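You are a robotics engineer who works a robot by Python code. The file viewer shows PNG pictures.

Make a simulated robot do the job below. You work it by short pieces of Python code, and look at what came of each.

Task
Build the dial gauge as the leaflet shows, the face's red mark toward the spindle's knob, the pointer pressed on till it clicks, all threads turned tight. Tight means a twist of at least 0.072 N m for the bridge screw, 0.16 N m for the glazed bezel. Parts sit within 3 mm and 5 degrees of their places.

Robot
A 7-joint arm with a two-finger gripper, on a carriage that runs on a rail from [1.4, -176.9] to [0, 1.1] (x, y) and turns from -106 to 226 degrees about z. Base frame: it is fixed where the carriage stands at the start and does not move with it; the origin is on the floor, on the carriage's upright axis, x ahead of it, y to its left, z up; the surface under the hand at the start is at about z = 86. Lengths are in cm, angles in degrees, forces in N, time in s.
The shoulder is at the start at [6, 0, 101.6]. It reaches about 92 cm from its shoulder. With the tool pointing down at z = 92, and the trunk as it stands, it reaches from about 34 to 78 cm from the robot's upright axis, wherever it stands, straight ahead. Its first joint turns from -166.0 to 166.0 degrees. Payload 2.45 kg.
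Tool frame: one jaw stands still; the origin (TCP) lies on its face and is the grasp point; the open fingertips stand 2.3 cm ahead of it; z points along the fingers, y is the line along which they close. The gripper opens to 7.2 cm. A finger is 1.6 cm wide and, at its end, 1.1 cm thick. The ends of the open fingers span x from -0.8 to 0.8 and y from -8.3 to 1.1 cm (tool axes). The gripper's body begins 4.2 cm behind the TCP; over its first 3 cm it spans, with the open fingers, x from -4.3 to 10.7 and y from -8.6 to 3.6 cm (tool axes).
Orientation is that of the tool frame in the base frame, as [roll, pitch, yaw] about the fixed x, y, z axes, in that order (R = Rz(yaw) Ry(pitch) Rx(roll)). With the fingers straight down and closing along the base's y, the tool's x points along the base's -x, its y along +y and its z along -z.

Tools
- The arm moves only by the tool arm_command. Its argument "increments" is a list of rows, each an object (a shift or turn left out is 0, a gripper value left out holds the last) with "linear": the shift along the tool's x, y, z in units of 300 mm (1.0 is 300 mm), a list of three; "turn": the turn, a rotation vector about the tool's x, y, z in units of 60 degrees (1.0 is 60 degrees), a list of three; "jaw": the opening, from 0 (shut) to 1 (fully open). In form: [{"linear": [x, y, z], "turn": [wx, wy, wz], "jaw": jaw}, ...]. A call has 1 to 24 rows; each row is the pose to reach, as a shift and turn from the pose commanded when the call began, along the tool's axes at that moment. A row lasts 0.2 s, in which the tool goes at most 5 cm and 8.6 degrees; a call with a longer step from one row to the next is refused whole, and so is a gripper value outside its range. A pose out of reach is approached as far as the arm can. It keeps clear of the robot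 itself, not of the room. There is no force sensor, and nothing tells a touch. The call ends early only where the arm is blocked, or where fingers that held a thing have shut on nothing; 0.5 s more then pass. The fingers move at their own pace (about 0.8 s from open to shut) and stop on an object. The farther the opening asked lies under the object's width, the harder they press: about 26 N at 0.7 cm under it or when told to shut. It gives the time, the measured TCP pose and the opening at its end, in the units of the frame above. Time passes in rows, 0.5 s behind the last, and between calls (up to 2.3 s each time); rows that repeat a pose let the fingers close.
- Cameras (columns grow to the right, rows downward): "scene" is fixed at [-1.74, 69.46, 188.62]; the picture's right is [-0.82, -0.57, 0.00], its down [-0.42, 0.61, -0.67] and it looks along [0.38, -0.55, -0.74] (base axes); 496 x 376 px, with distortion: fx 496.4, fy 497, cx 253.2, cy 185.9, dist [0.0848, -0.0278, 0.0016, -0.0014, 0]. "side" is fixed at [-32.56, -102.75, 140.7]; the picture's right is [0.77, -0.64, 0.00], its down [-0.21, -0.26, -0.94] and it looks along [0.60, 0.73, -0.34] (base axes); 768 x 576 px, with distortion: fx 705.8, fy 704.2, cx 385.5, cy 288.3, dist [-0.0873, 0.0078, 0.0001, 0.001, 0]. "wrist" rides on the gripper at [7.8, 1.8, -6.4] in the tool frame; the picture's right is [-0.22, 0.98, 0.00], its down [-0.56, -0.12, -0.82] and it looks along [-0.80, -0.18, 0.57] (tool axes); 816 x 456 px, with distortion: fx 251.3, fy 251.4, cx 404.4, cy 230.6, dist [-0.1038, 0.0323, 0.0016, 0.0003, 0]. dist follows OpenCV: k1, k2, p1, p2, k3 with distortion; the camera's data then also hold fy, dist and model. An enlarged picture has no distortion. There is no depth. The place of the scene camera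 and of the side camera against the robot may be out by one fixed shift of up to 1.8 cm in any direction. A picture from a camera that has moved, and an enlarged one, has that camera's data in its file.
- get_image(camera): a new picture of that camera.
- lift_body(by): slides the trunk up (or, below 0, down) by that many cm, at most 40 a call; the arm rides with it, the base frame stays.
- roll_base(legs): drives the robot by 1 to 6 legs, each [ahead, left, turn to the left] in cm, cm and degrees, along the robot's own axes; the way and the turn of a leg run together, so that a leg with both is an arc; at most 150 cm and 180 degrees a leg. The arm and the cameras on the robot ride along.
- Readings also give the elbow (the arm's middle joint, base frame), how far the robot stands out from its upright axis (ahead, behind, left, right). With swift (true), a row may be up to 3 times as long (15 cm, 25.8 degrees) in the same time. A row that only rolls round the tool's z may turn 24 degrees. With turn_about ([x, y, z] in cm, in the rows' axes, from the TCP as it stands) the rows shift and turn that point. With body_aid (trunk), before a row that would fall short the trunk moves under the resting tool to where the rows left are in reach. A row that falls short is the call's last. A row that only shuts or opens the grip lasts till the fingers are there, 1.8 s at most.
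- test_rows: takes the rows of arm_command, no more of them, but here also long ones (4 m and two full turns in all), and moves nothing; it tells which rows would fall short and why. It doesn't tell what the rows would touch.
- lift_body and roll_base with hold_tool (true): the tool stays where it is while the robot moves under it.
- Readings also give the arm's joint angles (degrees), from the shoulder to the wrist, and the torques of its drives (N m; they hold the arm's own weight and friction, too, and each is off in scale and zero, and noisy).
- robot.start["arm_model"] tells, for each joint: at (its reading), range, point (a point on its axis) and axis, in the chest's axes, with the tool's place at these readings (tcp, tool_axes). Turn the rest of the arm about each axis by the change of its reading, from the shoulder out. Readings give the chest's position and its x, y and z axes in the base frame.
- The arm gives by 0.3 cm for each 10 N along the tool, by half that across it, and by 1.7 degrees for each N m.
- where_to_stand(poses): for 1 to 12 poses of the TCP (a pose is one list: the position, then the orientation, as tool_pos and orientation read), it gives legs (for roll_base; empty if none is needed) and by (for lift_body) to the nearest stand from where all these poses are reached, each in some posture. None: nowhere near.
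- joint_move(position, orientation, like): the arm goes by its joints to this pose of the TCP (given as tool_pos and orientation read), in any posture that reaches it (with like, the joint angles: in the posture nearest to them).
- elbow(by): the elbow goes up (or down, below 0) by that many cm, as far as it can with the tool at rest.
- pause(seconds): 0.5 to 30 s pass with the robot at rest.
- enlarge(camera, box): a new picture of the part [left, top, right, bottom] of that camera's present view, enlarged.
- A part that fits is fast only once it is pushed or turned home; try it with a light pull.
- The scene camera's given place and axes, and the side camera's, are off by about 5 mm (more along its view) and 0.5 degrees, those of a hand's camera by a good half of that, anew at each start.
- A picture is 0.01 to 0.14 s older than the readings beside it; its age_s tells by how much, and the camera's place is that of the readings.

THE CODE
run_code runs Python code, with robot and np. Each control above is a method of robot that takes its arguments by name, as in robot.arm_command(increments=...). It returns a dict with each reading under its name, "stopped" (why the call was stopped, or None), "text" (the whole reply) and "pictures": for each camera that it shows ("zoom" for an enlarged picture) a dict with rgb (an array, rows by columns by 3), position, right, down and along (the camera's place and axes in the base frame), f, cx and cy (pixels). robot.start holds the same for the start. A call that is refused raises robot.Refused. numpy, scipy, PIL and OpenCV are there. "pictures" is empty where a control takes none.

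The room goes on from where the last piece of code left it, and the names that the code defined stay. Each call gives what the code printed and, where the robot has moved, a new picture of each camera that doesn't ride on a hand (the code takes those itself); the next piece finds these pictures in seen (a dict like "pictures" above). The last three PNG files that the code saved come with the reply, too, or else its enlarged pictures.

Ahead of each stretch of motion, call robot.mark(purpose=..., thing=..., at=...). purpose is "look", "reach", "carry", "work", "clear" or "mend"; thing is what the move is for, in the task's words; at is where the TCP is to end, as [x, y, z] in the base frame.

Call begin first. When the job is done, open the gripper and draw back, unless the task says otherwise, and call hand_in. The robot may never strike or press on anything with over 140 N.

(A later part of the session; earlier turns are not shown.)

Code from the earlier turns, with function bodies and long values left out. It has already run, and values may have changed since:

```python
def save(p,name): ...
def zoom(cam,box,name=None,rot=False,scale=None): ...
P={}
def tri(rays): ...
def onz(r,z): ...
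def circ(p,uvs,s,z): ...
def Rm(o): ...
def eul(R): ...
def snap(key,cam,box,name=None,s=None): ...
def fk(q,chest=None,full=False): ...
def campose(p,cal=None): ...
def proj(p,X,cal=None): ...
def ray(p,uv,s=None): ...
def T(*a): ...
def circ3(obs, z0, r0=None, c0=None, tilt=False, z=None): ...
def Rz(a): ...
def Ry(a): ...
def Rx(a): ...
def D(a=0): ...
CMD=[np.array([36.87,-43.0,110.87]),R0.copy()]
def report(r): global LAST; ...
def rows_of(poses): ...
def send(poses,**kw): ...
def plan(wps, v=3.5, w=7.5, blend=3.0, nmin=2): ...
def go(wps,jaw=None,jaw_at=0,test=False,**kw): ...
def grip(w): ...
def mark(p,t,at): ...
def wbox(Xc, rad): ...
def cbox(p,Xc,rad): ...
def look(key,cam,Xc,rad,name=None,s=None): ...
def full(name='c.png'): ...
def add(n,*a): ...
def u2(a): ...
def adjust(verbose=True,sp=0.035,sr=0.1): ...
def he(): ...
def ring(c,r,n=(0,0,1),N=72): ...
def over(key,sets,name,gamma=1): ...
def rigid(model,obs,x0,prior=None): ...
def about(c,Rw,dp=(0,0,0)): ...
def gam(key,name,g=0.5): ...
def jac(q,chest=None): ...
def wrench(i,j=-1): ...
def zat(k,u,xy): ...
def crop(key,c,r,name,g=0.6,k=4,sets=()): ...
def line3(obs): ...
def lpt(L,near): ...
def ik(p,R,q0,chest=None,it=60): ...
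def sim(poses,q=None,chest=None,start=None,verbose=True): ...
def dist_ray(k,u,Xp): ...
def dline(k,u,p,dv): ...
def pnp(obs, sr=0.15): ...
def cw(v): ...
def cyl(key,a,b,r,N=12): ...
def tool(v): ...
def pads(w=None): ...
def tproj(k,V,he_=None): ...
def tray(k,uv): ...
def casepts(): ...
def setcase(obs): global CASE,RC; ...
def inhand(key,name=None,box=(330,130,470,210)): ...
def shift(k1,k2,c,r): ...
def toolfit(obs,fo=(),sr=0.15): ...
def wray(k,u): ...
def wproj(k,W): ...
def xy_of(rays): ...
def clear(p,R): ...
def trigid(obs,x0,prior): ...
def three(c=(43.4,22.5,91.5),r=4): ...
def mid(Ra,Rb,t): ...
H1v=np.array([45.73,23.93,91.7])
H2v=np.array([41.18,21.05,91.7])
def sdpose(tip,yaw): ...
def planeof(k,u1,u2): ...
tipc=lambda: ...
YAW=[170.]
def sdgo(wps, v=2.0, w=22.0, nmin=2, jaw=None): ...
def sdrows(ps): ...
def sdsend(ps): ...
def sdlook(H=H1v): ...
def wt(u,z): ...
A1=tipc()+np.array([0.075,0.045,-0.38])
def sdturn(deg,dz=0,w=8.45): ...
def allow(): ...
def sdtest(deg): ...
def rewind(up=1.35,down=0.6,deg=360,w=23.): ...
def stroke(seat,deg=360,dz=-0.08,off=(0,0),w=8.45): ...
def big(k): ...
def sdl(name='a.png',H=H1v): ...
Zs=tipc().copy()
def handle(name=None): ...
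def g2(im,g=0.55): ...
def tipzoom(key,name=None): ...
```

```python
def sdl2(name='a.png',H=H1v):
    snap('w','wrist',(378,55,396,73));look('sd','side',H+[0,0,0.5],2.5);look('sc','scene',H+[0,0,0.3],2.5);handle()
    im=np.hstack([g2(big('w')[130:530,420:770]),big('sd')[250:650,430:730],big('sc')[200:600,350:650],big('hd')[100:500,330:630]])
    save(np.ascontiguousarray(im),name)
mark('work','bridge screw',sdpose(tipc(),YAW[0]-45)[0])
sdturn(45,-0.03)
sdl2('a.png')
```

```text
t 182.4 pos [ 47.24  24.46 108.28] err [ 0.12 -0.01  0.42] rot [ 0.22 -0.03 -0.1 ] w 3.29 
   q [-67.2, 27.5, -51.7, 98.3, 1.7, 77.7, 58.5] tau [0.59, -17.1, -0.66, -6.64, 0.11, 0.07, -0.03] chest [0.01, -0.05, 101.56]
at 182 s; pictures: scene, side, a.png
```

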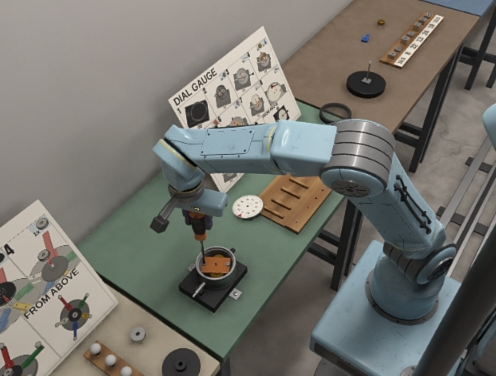

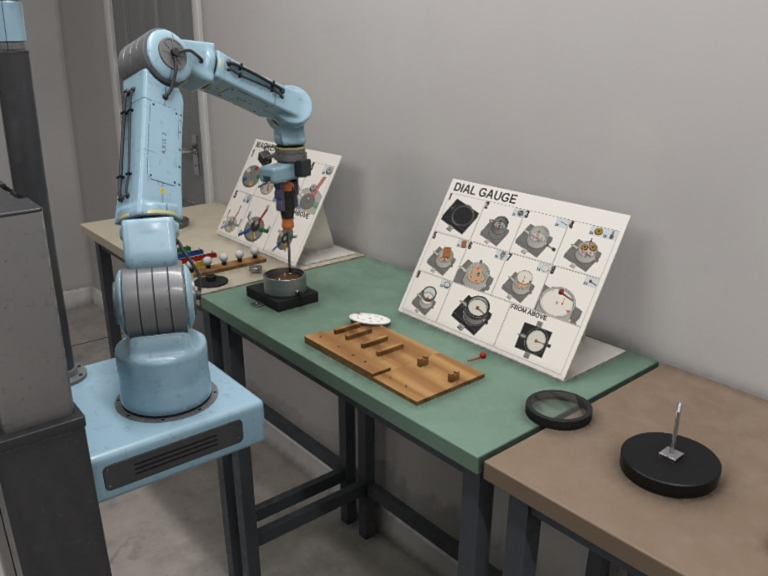

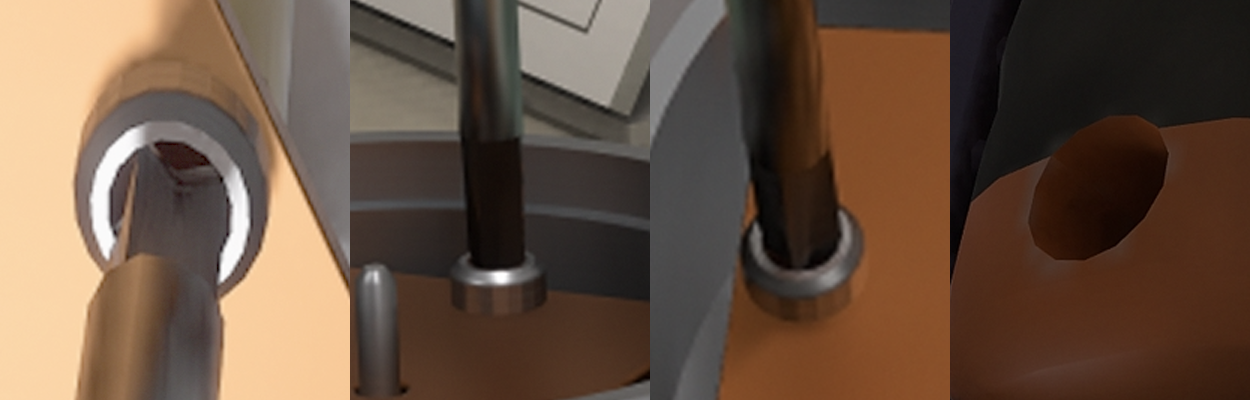

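```python
mark('work','bridge screw',sdpose(tipc(),YAW[0]-45)[0])
sdturn(45,-0.01)
sdl2('a.png');print(YAW)
```

```text
t 184.3 pos [ 47.16  23.24 108.1 ] err [ 0.08 -0.05  0.25] rot [-0.    0.22 -0.  ] w 3.29 
   q [-73.5, 32.3, -64.7, 99.3, 7.6, 81.7, 93.6] tau [-0.32, -17.27, -2.36, -7.3, 0.45, -0.06, -0.02] chest [0.0, -0.04, 101.56]
[np.float64(-116.5)]
at 184 s; pictures: scene, side, a.png
```

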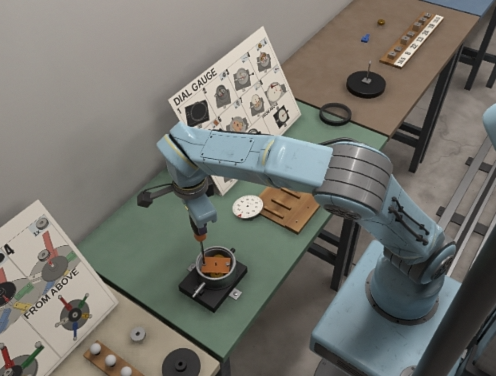

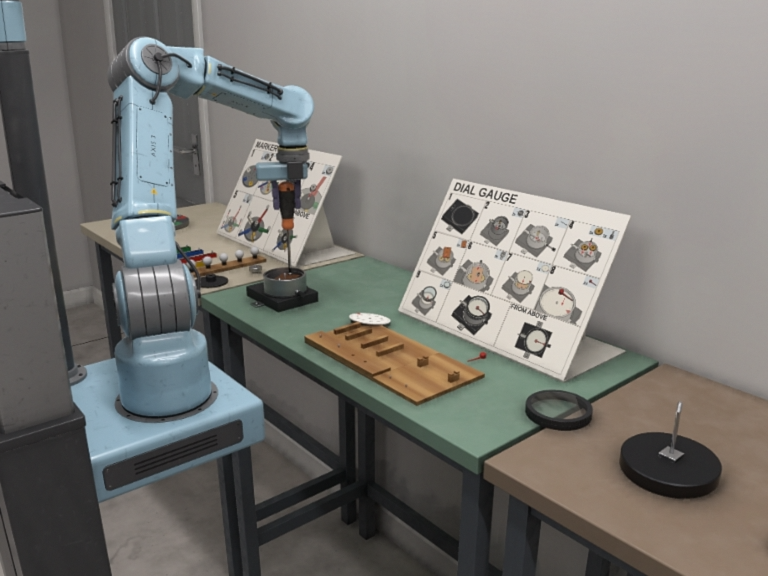

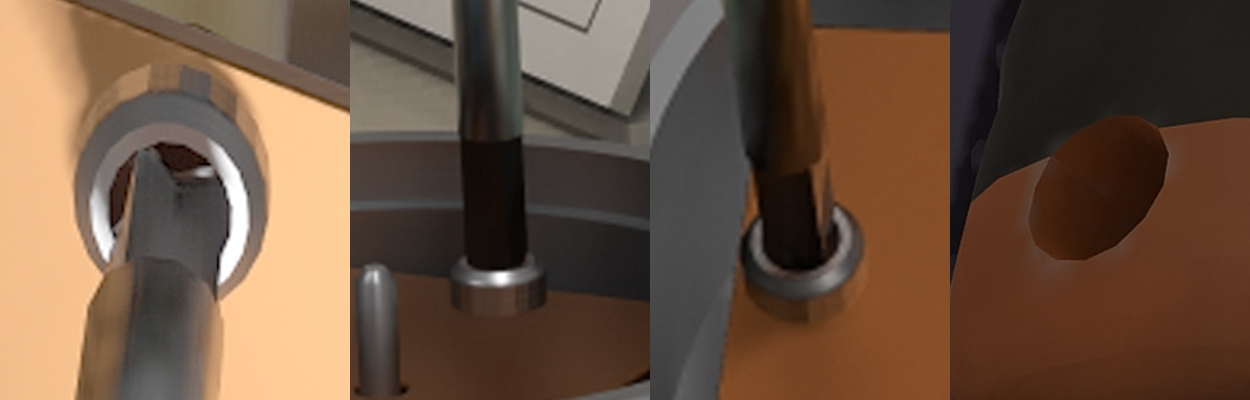

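```python
mark('work','bridge screw',sdpose(tipc(),YAW[0]-45)[0])
sdturn(45,-0.01)
sdl2('a.png');print(YAW);allow()
```

```text
t 186.1 pos [ 46.22  22.45 108.26] err [-0.   -0.03  0.42] rot [-0.25  0.13 -0.1 ] w 3.29 
   q [-80.1, 40.4, -80.2, 101.7, 14.9, 89.2, 125.3] tau [0.37, -17.86, -2.78, -6.49, 0.76, 0.01, -0.13] chest [0.02, -0.06, 101.59]
[np.float64(-161.5)]
["joints allow a turn about the tool's z of: [120.0, -350.0]"]
at 186 s; pictures: scene, side, a.png
```

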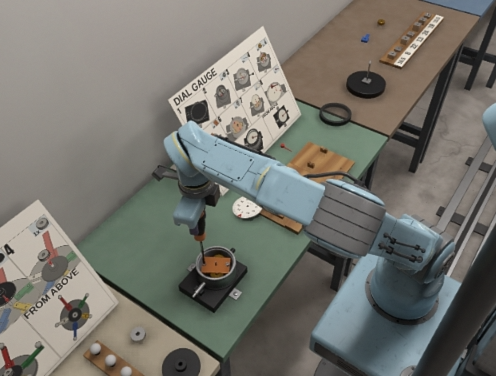

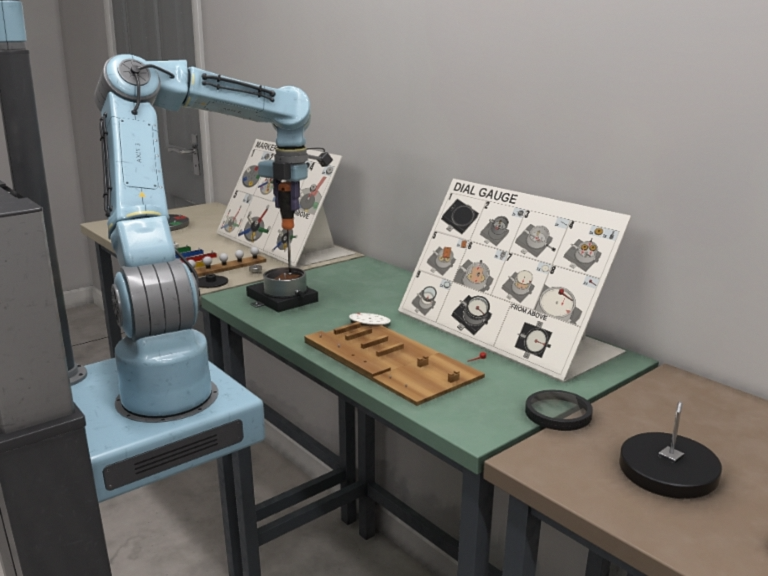

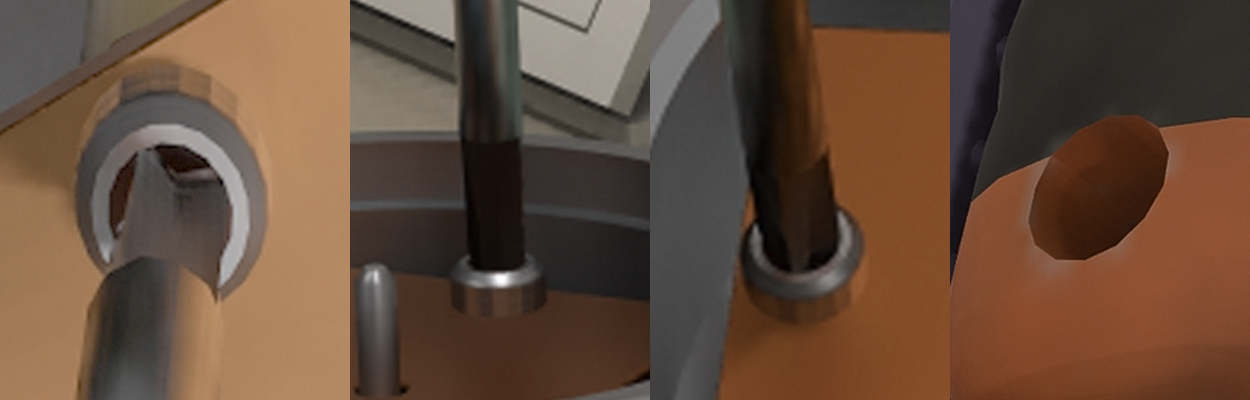

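```python
mark('work','bridge screw',sdpose(tipc(),YAW[0]-45)[0])
sdturn(45,-0.01)
sdl2('a.png');print(YAW);allow()
```

```text
t 187.8 pos [ 45.07  22.52 108.23] err [0.03 0.   0.4 ] rot [0.13 0.05 0.3 ] w 3.29 
   q [-83.1, 50.6, -93.2, 103.9, 19.8, 100.9, 155.3] tau [-0.5, -18.01, -4.14, -5.48, 0.54, -0.29, 0.04] chest [-0.02, -0.06, 101.59]
[np.float64(-206.5)]
["joints allow a turn about the tool's z of: [70.0, -360.0]"]
at 188 s; pictures: scene, side, a.png
```

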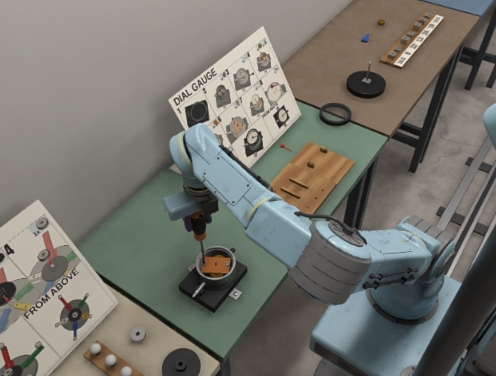

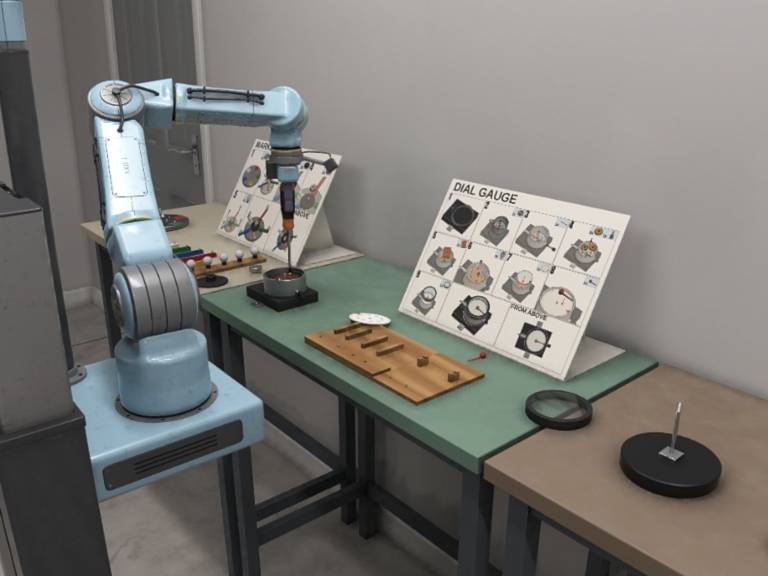

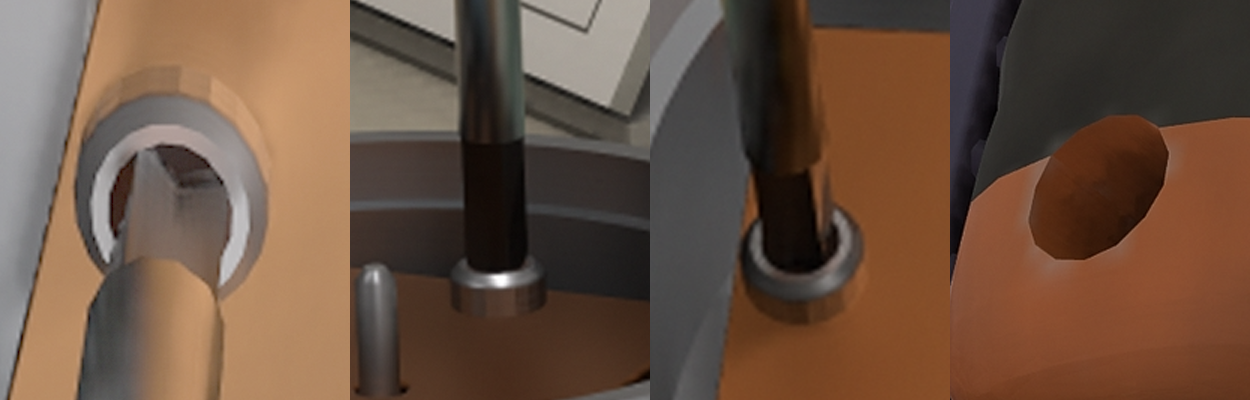

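```python
Zs=tipc().copy()
mark('work','bridge screw',CMD[0]+[0,0,0.9])
rewind(up=1.7,down=0.8);sdl()
```

```text
t 192.3 pos [ 44.98  22.64 108.79] err [-0.06  0.12  0.06] rot [ 0. -0.  0.] w 3.29 
   q [-33.5, 16.1, -4.4, 103.4, -18.3, 71.1, -144.5] tau [0.36, -20.16, 0.74, -10.85, 0.03, -0.18, -0.05] chest [0.04, -0.04, 101.55]
at 192 s; pictures: scene, side, a.png
```

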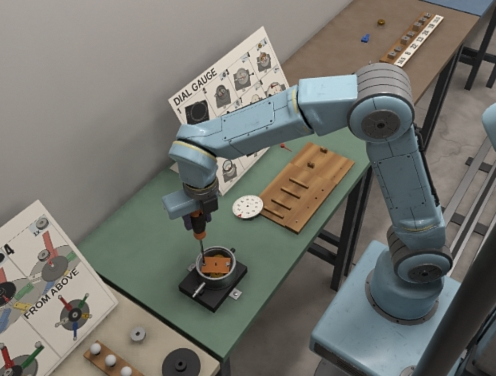

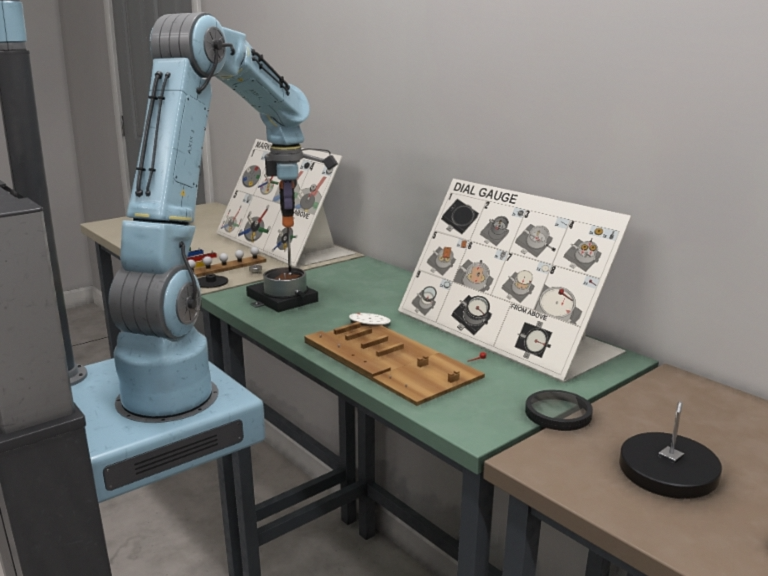

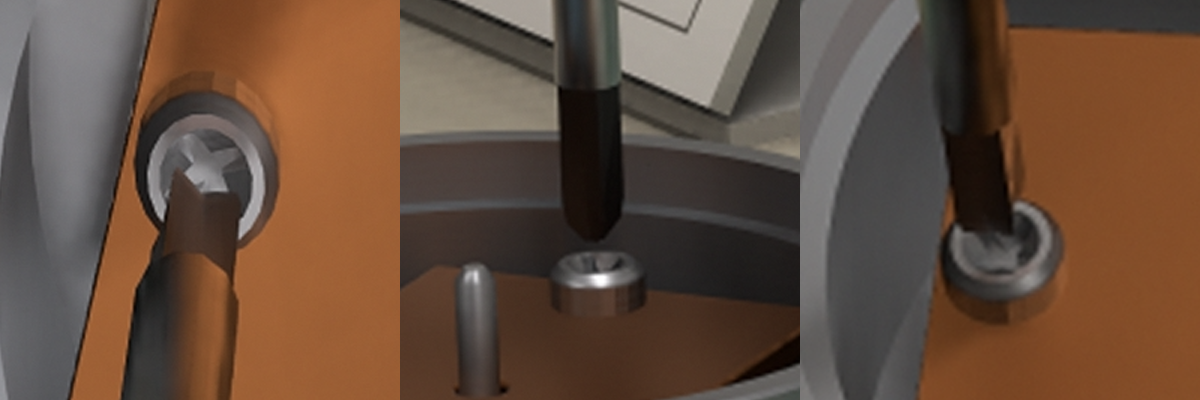

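```python
mark('work','bridge screw',sdpose(Zs,YAW[0]-50)[0])
stroke(Zs,deg=50,dz=-0.02,off=(0.0,-0.06))
sdl2('a.png');print(YAW)
```

```text
t 194.8 pos [ 44.27  23.4  108.14] err [ 0.08 -0.1   0.33] rot [0.   0.41 0.5 ] w 3.29 
   q [-42.6, 16.8, -14.0, 104.1, -14.7, 70.5, -96.6] tau [0.71, -15.04, 0.21, -7.2, 0.05, -0.55, 0.01] chest [0.0, -0.05, 101.59]
[np.float64(103.5)]
at 195 s; pictures: scene, side, a.png
```

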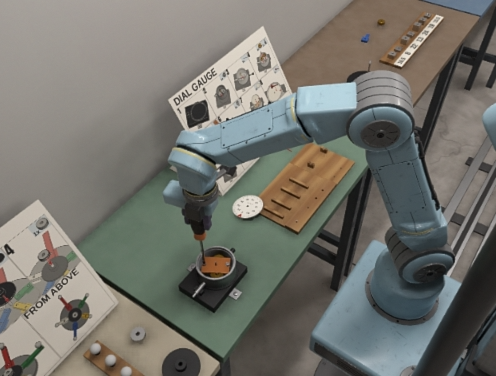

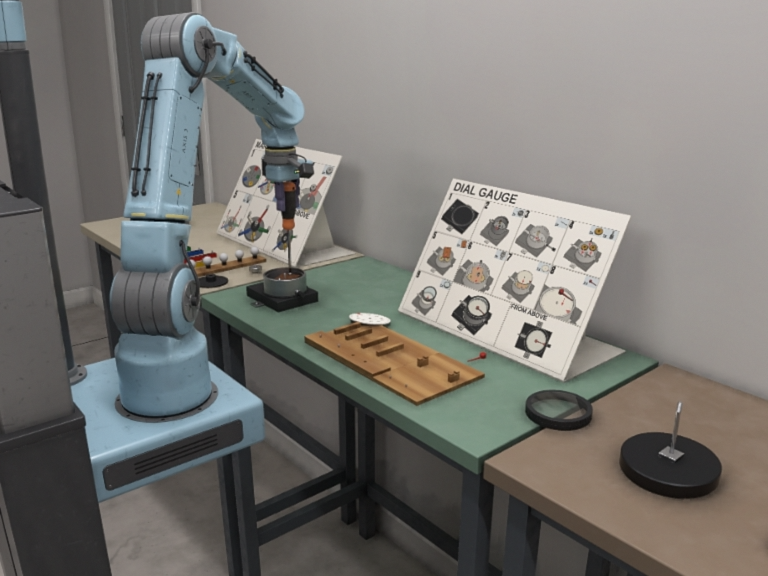

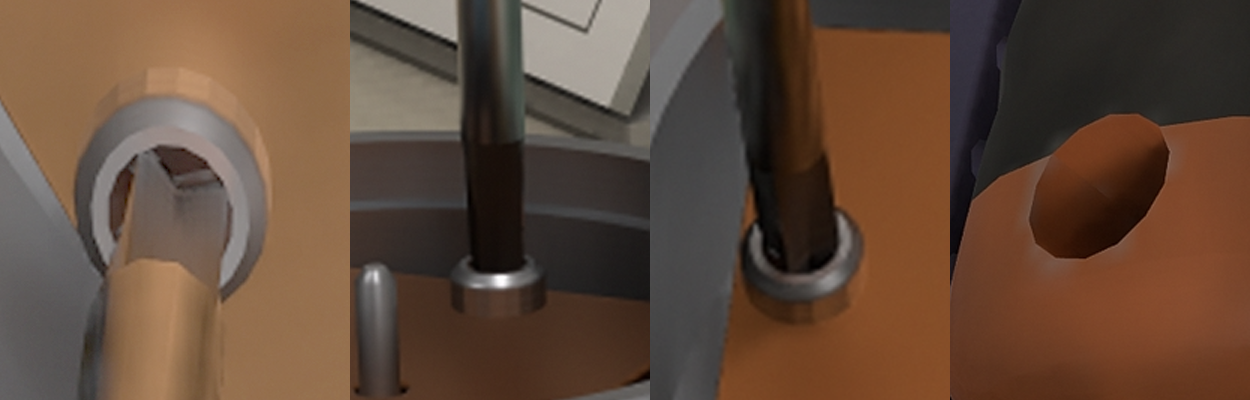

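```python
mark('work','bridge screw',sdpose(tipc(),YAW[0]-30)[0])
sdturn(30,-0.01)
sdl2('a.png');print(YAW)
```

```text
t 196.2 pos [ 44.21  24.33 108.3 ] err [0.03 0.03 0.5 ] rot [-0.42  0.33  0.8 ] w 3.29 
   q [-49.1, 17.9, -20.9, 103.1, -12.8, 71.6, -68.4] tau [0.18, -16.84, -0.85, -9.34, 0.26, -0.7, 0.26] chest [0.0, -0.03, 101.59]
[np.float64(73.5)]
at 196 s; pictures: scene, side, a.png
```

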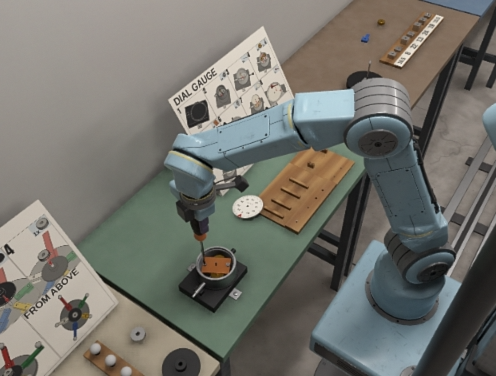

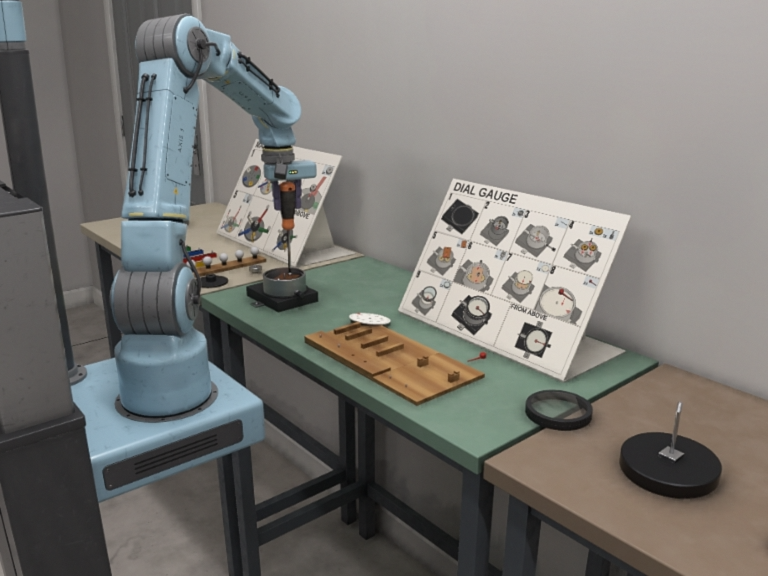

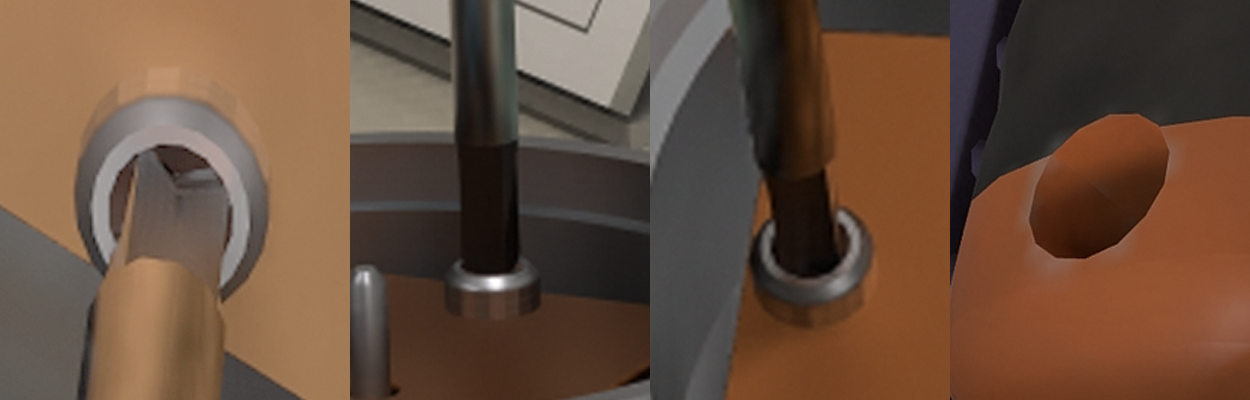

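```python
look('cs1','scene',(43.45,22.5,91.7),6,'b.png')
look('w2','wrist',H2v,2,'a.png')
look('sd','side',(43.45,22.5,91.7),4,'c.png')
```

```text
at 196 s; pictures: b.png, a.png, c.png
```

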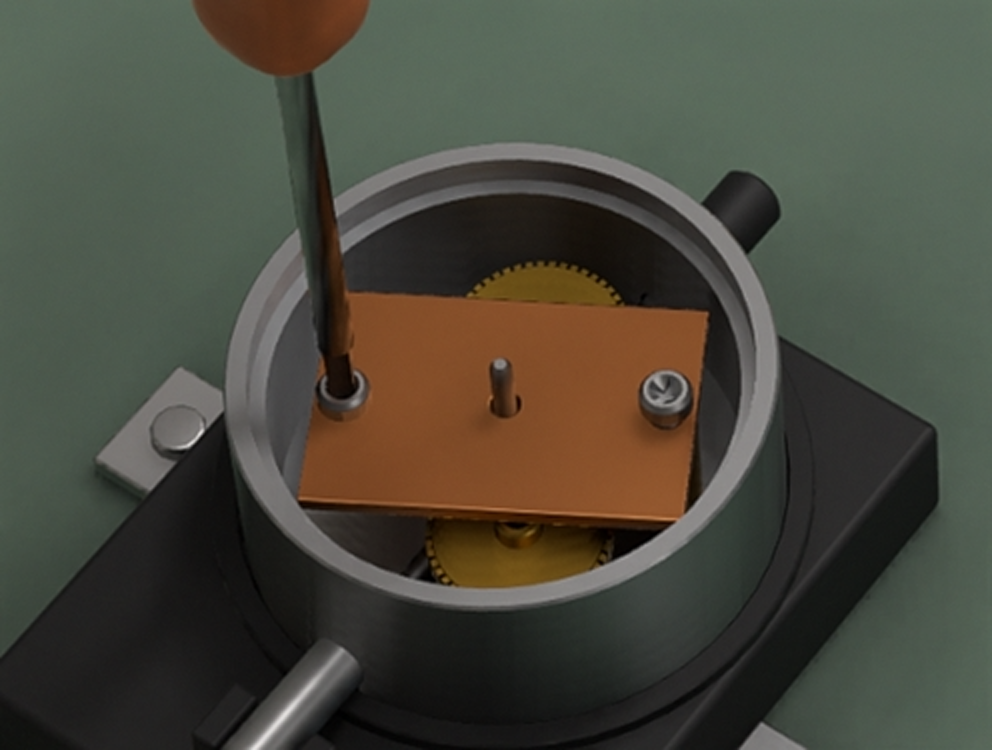

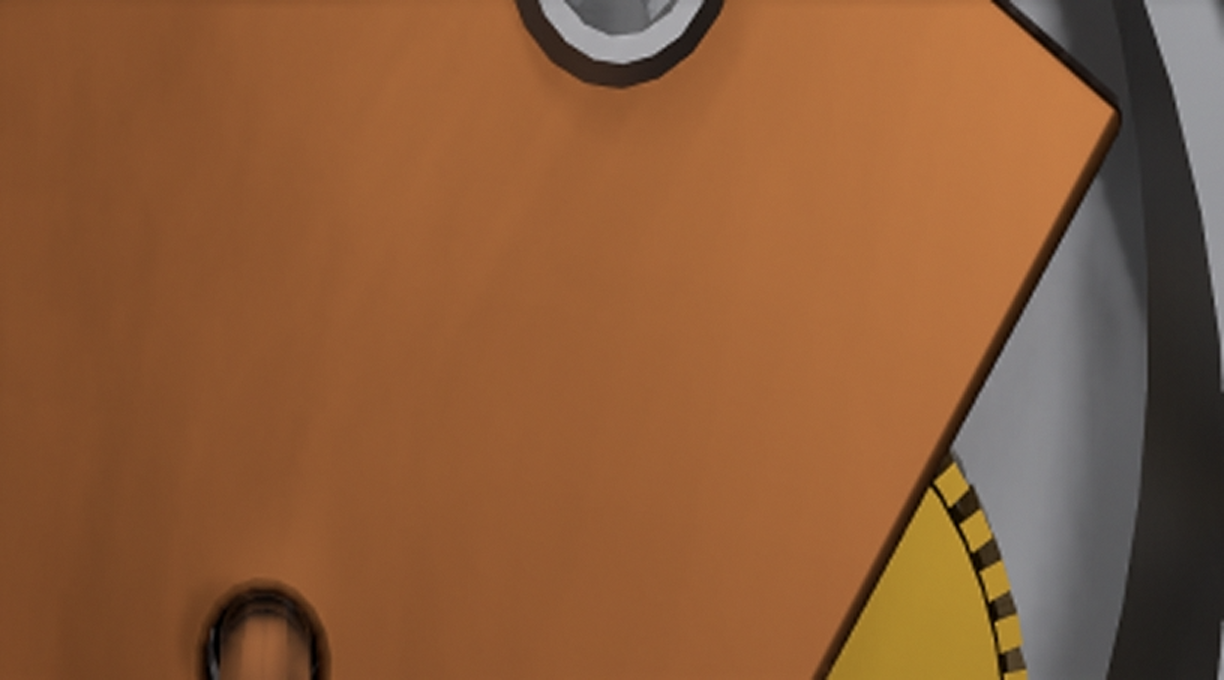

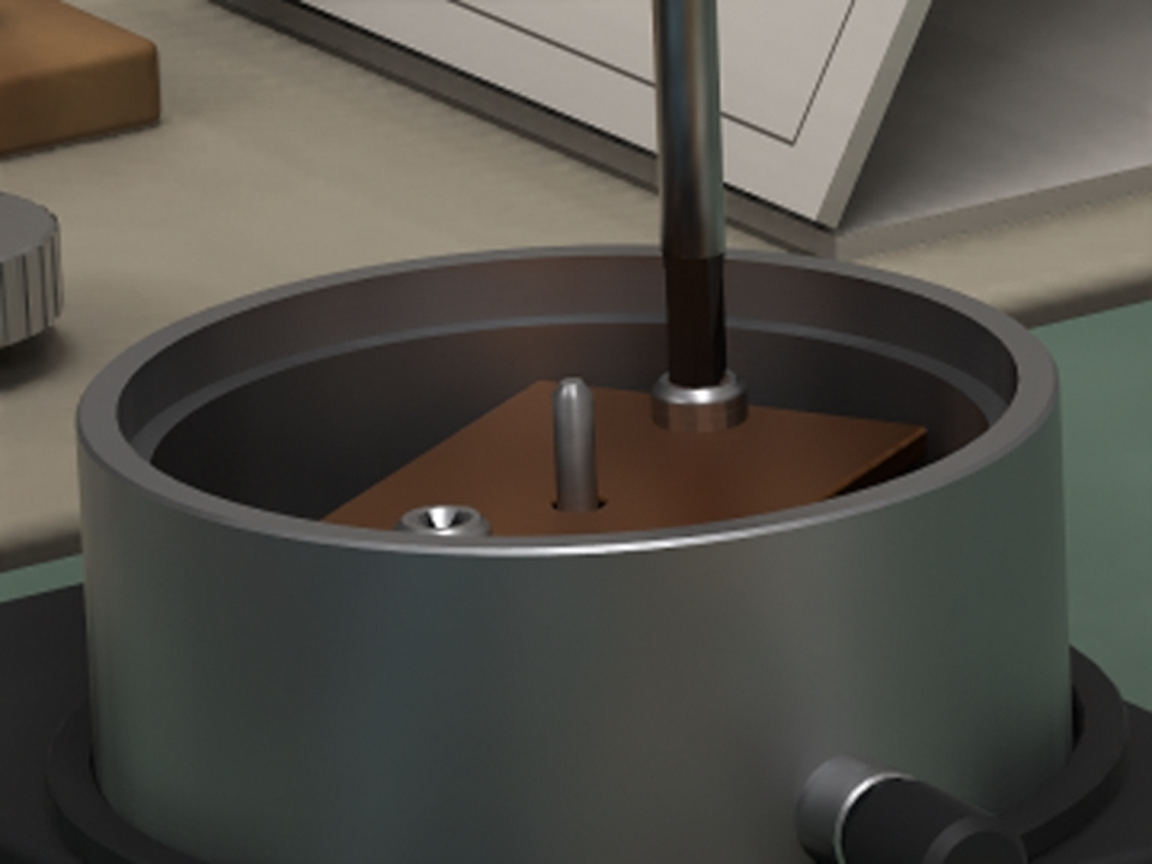

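```python
h2,e=T('sd',(443,519),'cs1',(664,388));print(h2,e)
t=tipc();print(t,A1)
A2=np.r_[h2[:2]+(A1[:2]-np.array([45.715,23.932])),A1[2]-0.08]
print(A2)
mark('carry','screwdriver',sdpose(A2+[0,0,0.45],176)[0])
y=YAW[0]
ps=[(t+[0,0,0.3],y+3),(t+[0,0,1.0],y+4)]
n=13
for k in range(1,n+1):
    f=k/n;s=np.clip((k-1)/9,0,1);s=s*s*(3-2*s)
    z=np.interp(k,[0,1,2,9,11,13],[t[2]+1,t[2]+1.8,93.1,93.1,A2[2]+0.8,A2[2]+0.45])
    ps.append((np.r_[t[:2]+(A2[:2]-t[:2])*s,z],min(176,y+4+8.2*k)))
sdsend(ps)
H2v=h2.copy()
sdlook(H2v)
```

```text
[41.101 21.133 91.689] [0.011, 0.011]
[45.678 23.922 90.661] [45.678 23.922 91.631]
[41.064 21.123 91.551]
t 199.3 pos [ 41.01  19.51 109.23] err [-0.01 -0.07  0.09] rot [-0.11 -0.19 -0.  ] w 3.29 
   q [-33.7, 9.5, -5.0, 112.0, -18.1, 68.7, -166.6] tau [-0.14, -17.4, 1.19, -11.65, 0.35, -0.17, 0.05] chest [0.04, -0.03, 101.59]
at 199 s; pictures: scene, side, a.png, b.png, c.png
```

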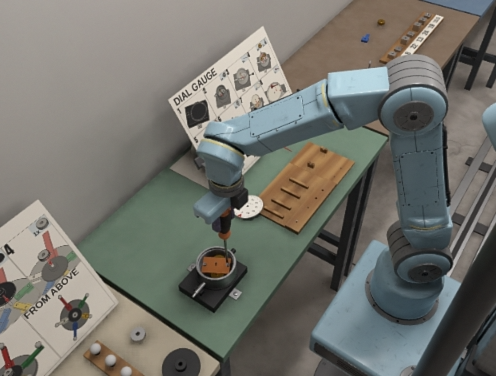

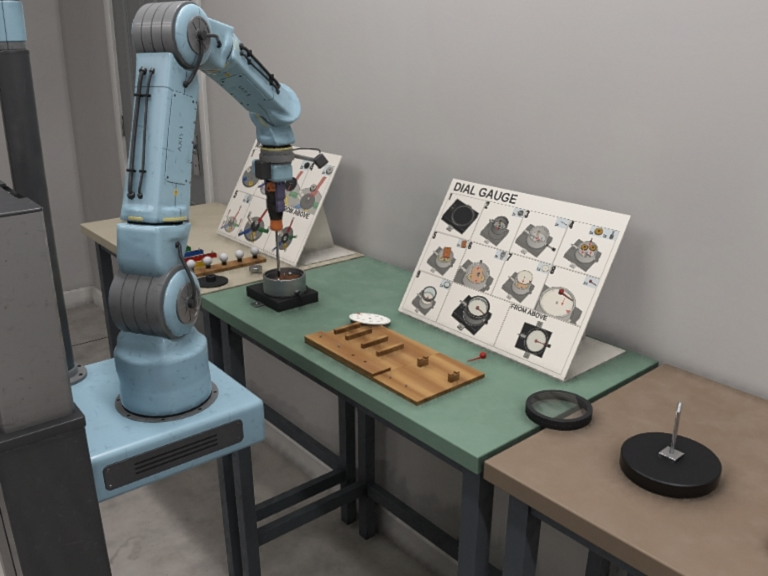

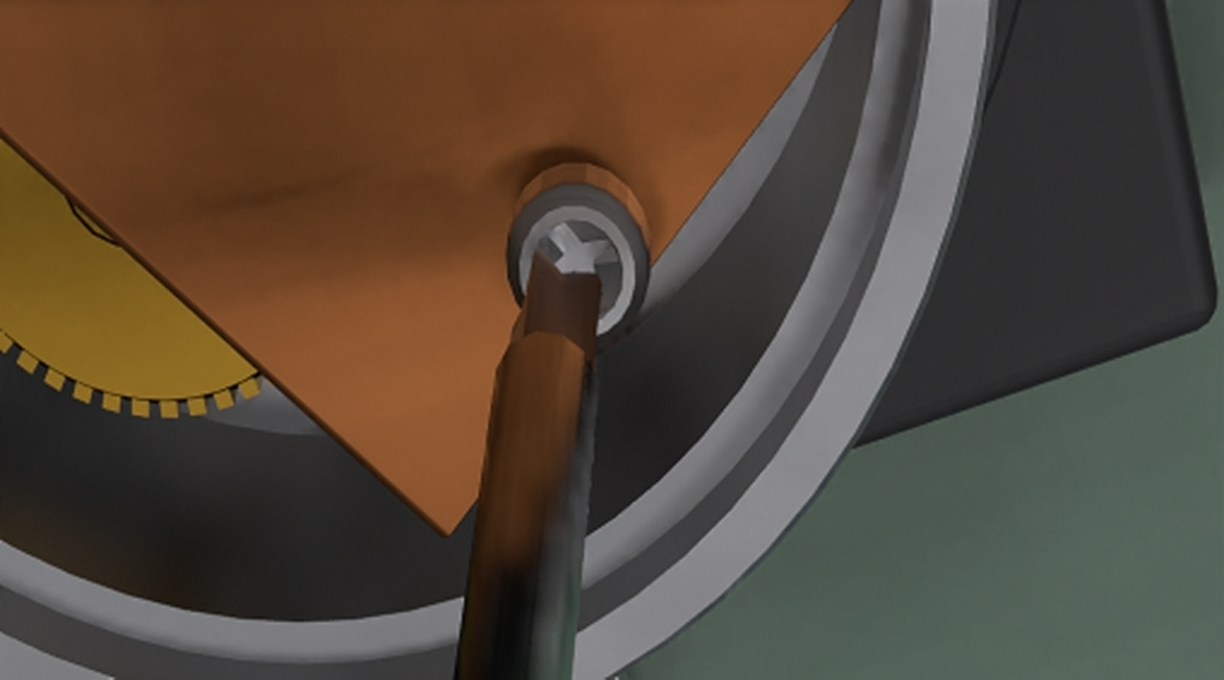

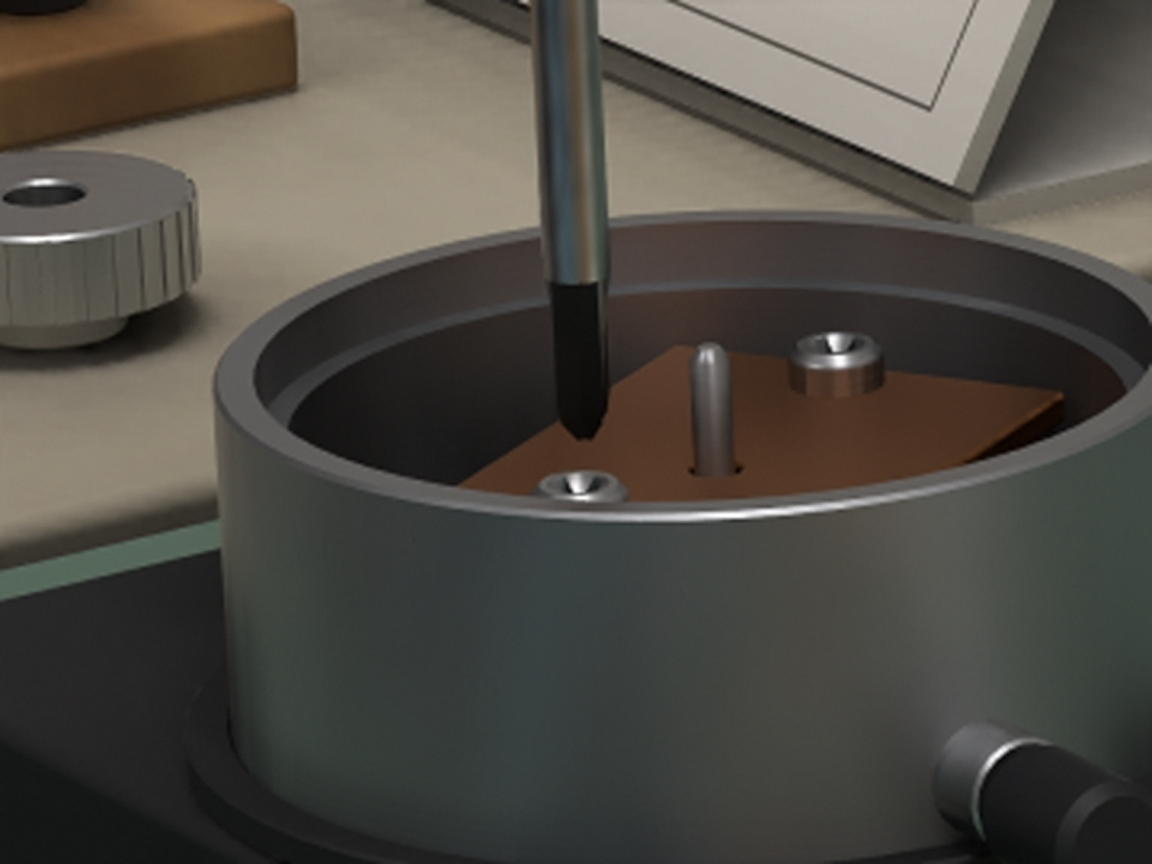

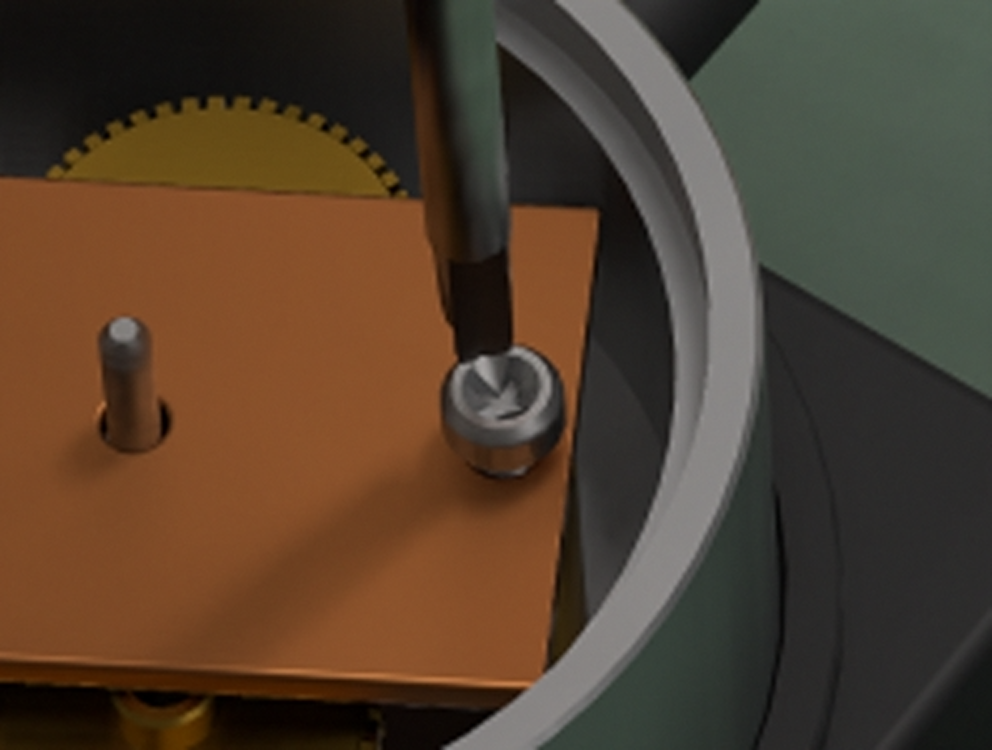

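```python
Zs=np.array([A2[0]-0.02,A2[1]-0.01,91.12])
mark('work','bridge screw',sdpose(Zs+[0,0,-0.1],YAW[0]-360)[0])
stroke(Zs,off=(-0.07,-0.04),dz=-0.1)
sdl2('a.png',H2v);allow()
```

```text
t 204.5 pos [ 40.83  22.65 108.57] err [-0.04  0.01  0.36] rot [-0.4  -0.03  0.23] w 3.29 
   q [-56.7, 13.2, -27.8, 110.0, -12.2, 69.0, 2.4] tau [-0.44, -14.72, 0.1, -8.78, 0.19, 0.02, -0.07] chest [0.02, -0.04, 101.55]
t 209.4 pos [ 40.91  19.48 108.41] err [-0.09 -0.09  0.25] rot [-0.01 -0.1   0.1 ] w 3.29 
   q [-90.0, 30.7, -83.4, 113.0, 10.9, 79.1, 154.6] tau [-0.83, -13.51, -2.01, -8.63, 0.51, 0.08, -0.03] chest [0.0, -0.04, 101.59]
["joints allow a turn about the tool's z of: [110.0, -360.0]"]
at 209 s; pictures: scene, side, a.png
```

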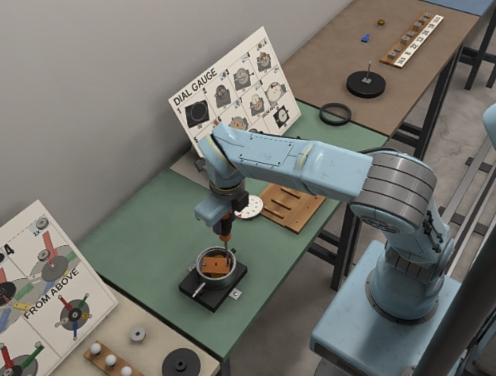

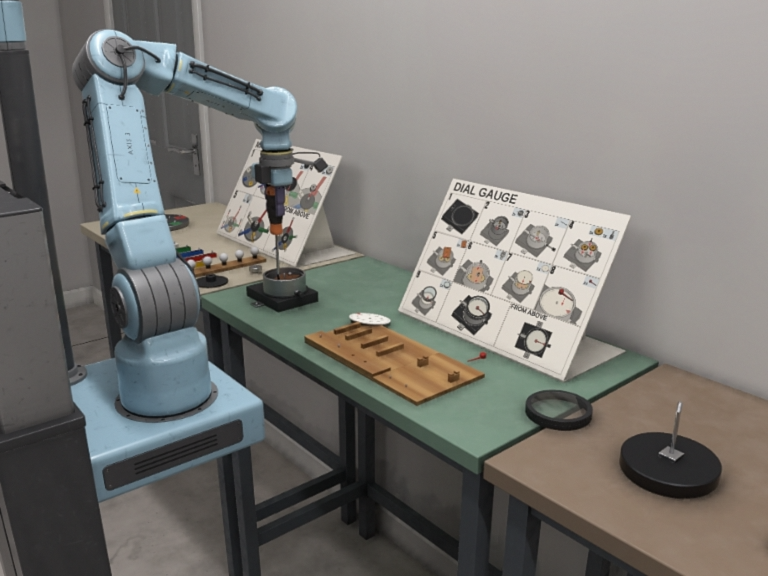

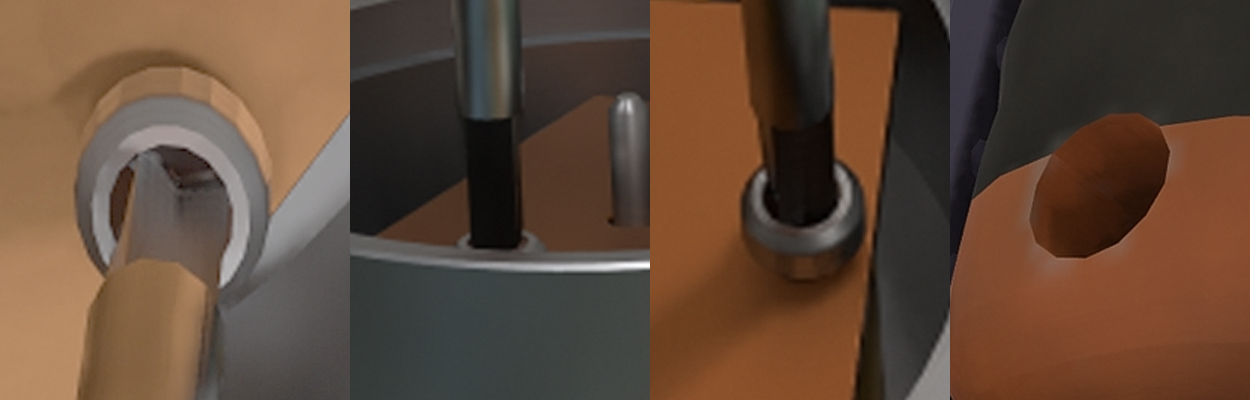

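```python
Zs=tipc().copy()
mark('work','bridge screw',CMD[0]+[0,0,0.85])
rewind(up=1.45,down=0.6);sdl('a.png',H2v)
```

```text
t 214.1 pos [ 41.02  19.6  109.12] err [0.02 0.03 0.11] rot [ 0.11  0.09 -0.2 ] w 3.29 
   q [-41.4, 9.9, -14.0, 112.0, -15.9, 68.7, -168.6] tau [-0.39, -16.09, 0.55, -11.45, 0.38, 0.02, -0.04] chest [0.02, -0.04, 101.61]
at 214 s; pictures: scene, side, a.png
```

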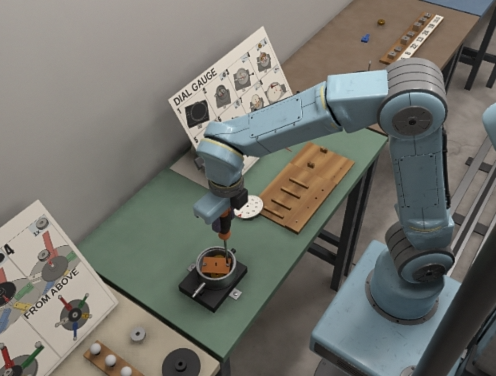

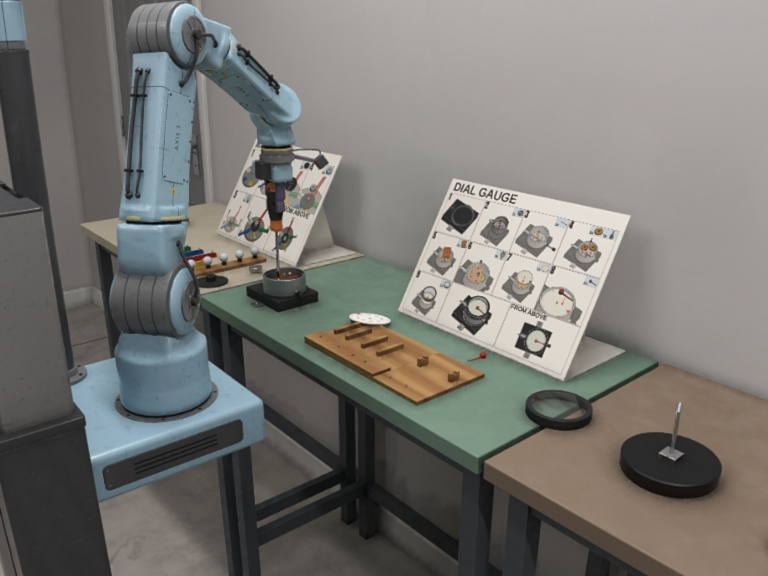

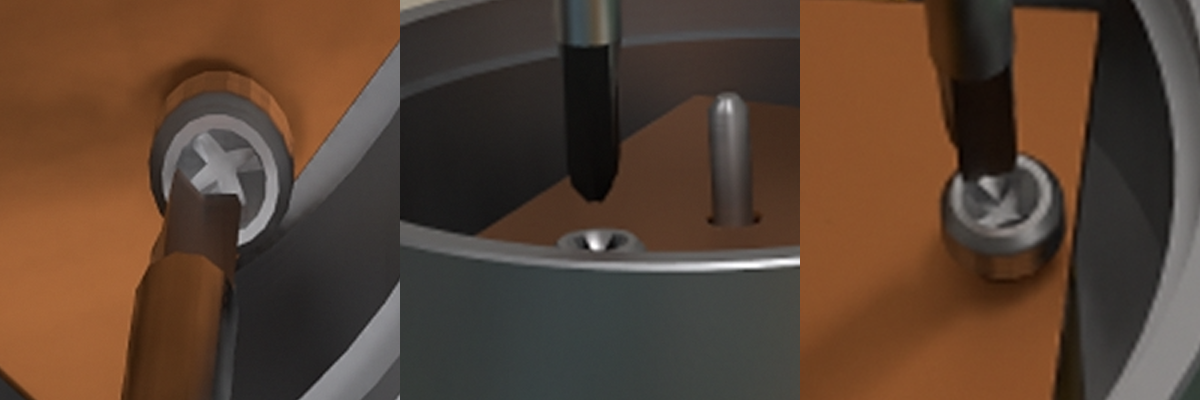

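```python
mark('work','bridge screw',sdpose(Zs+[0,0,-0.1],YAW[0]-360)[0])
stroke(Zs+[0,-0.02,0],deg=365,off=(0.0,-0.08),dz=-0.09)
sdl2('a.png',H2v)
Zs=tipc().copy()
mark('work','bridge screw',CMD[0]+[0,0,0.85])
rewind(up=1.55,down=0.7);sdl('b.png',H2v)
```

```text
t 219.4 pos [ 40.85  22.54 108.46] err [ 0.03 -0.08  0.34] rot [0.06 0.41 0.16] w 3.29 
   q [-63.8, 14.4, -37.1, 110.1, -8.7, 69.4, -3.0] tau [-0.48, -14.74, -0.41, -7.9, -0.6, -0.25, -0.01] chest [0.02, -0.04, 101.59]
t 224.6 pos [ 40.86  19.53 108.36] err [-0.   -0.03  0.29] rot [0.23 0.17 0.3 ] w 3.29 
   q [-90.4, 42.3, -94.0, 113.2, 17.1, 90.4, 143.5] tau [-0.38, -16.01, -3.39, -7.57, 0.65, 0.12, -0.05] chest [0.01, -0.06, 101.61]
t 229.1 pos [ 40.85  19.61 109.12] err [-0.01  0.05  0.2 ] rot [-0.13 -0.18 -0.2 ] w 3.29 
   q [-45.1, 9.7, -17.8, 112.4, -15.5, 68.4, -163.7] tau [0.21, -16.77, 0.4, -11.0, 0.27, -0.04, -0.04] chest [0.04, -0.03, 101.53]
at 229 s; pictures: scene, side, a.png, b.png
```

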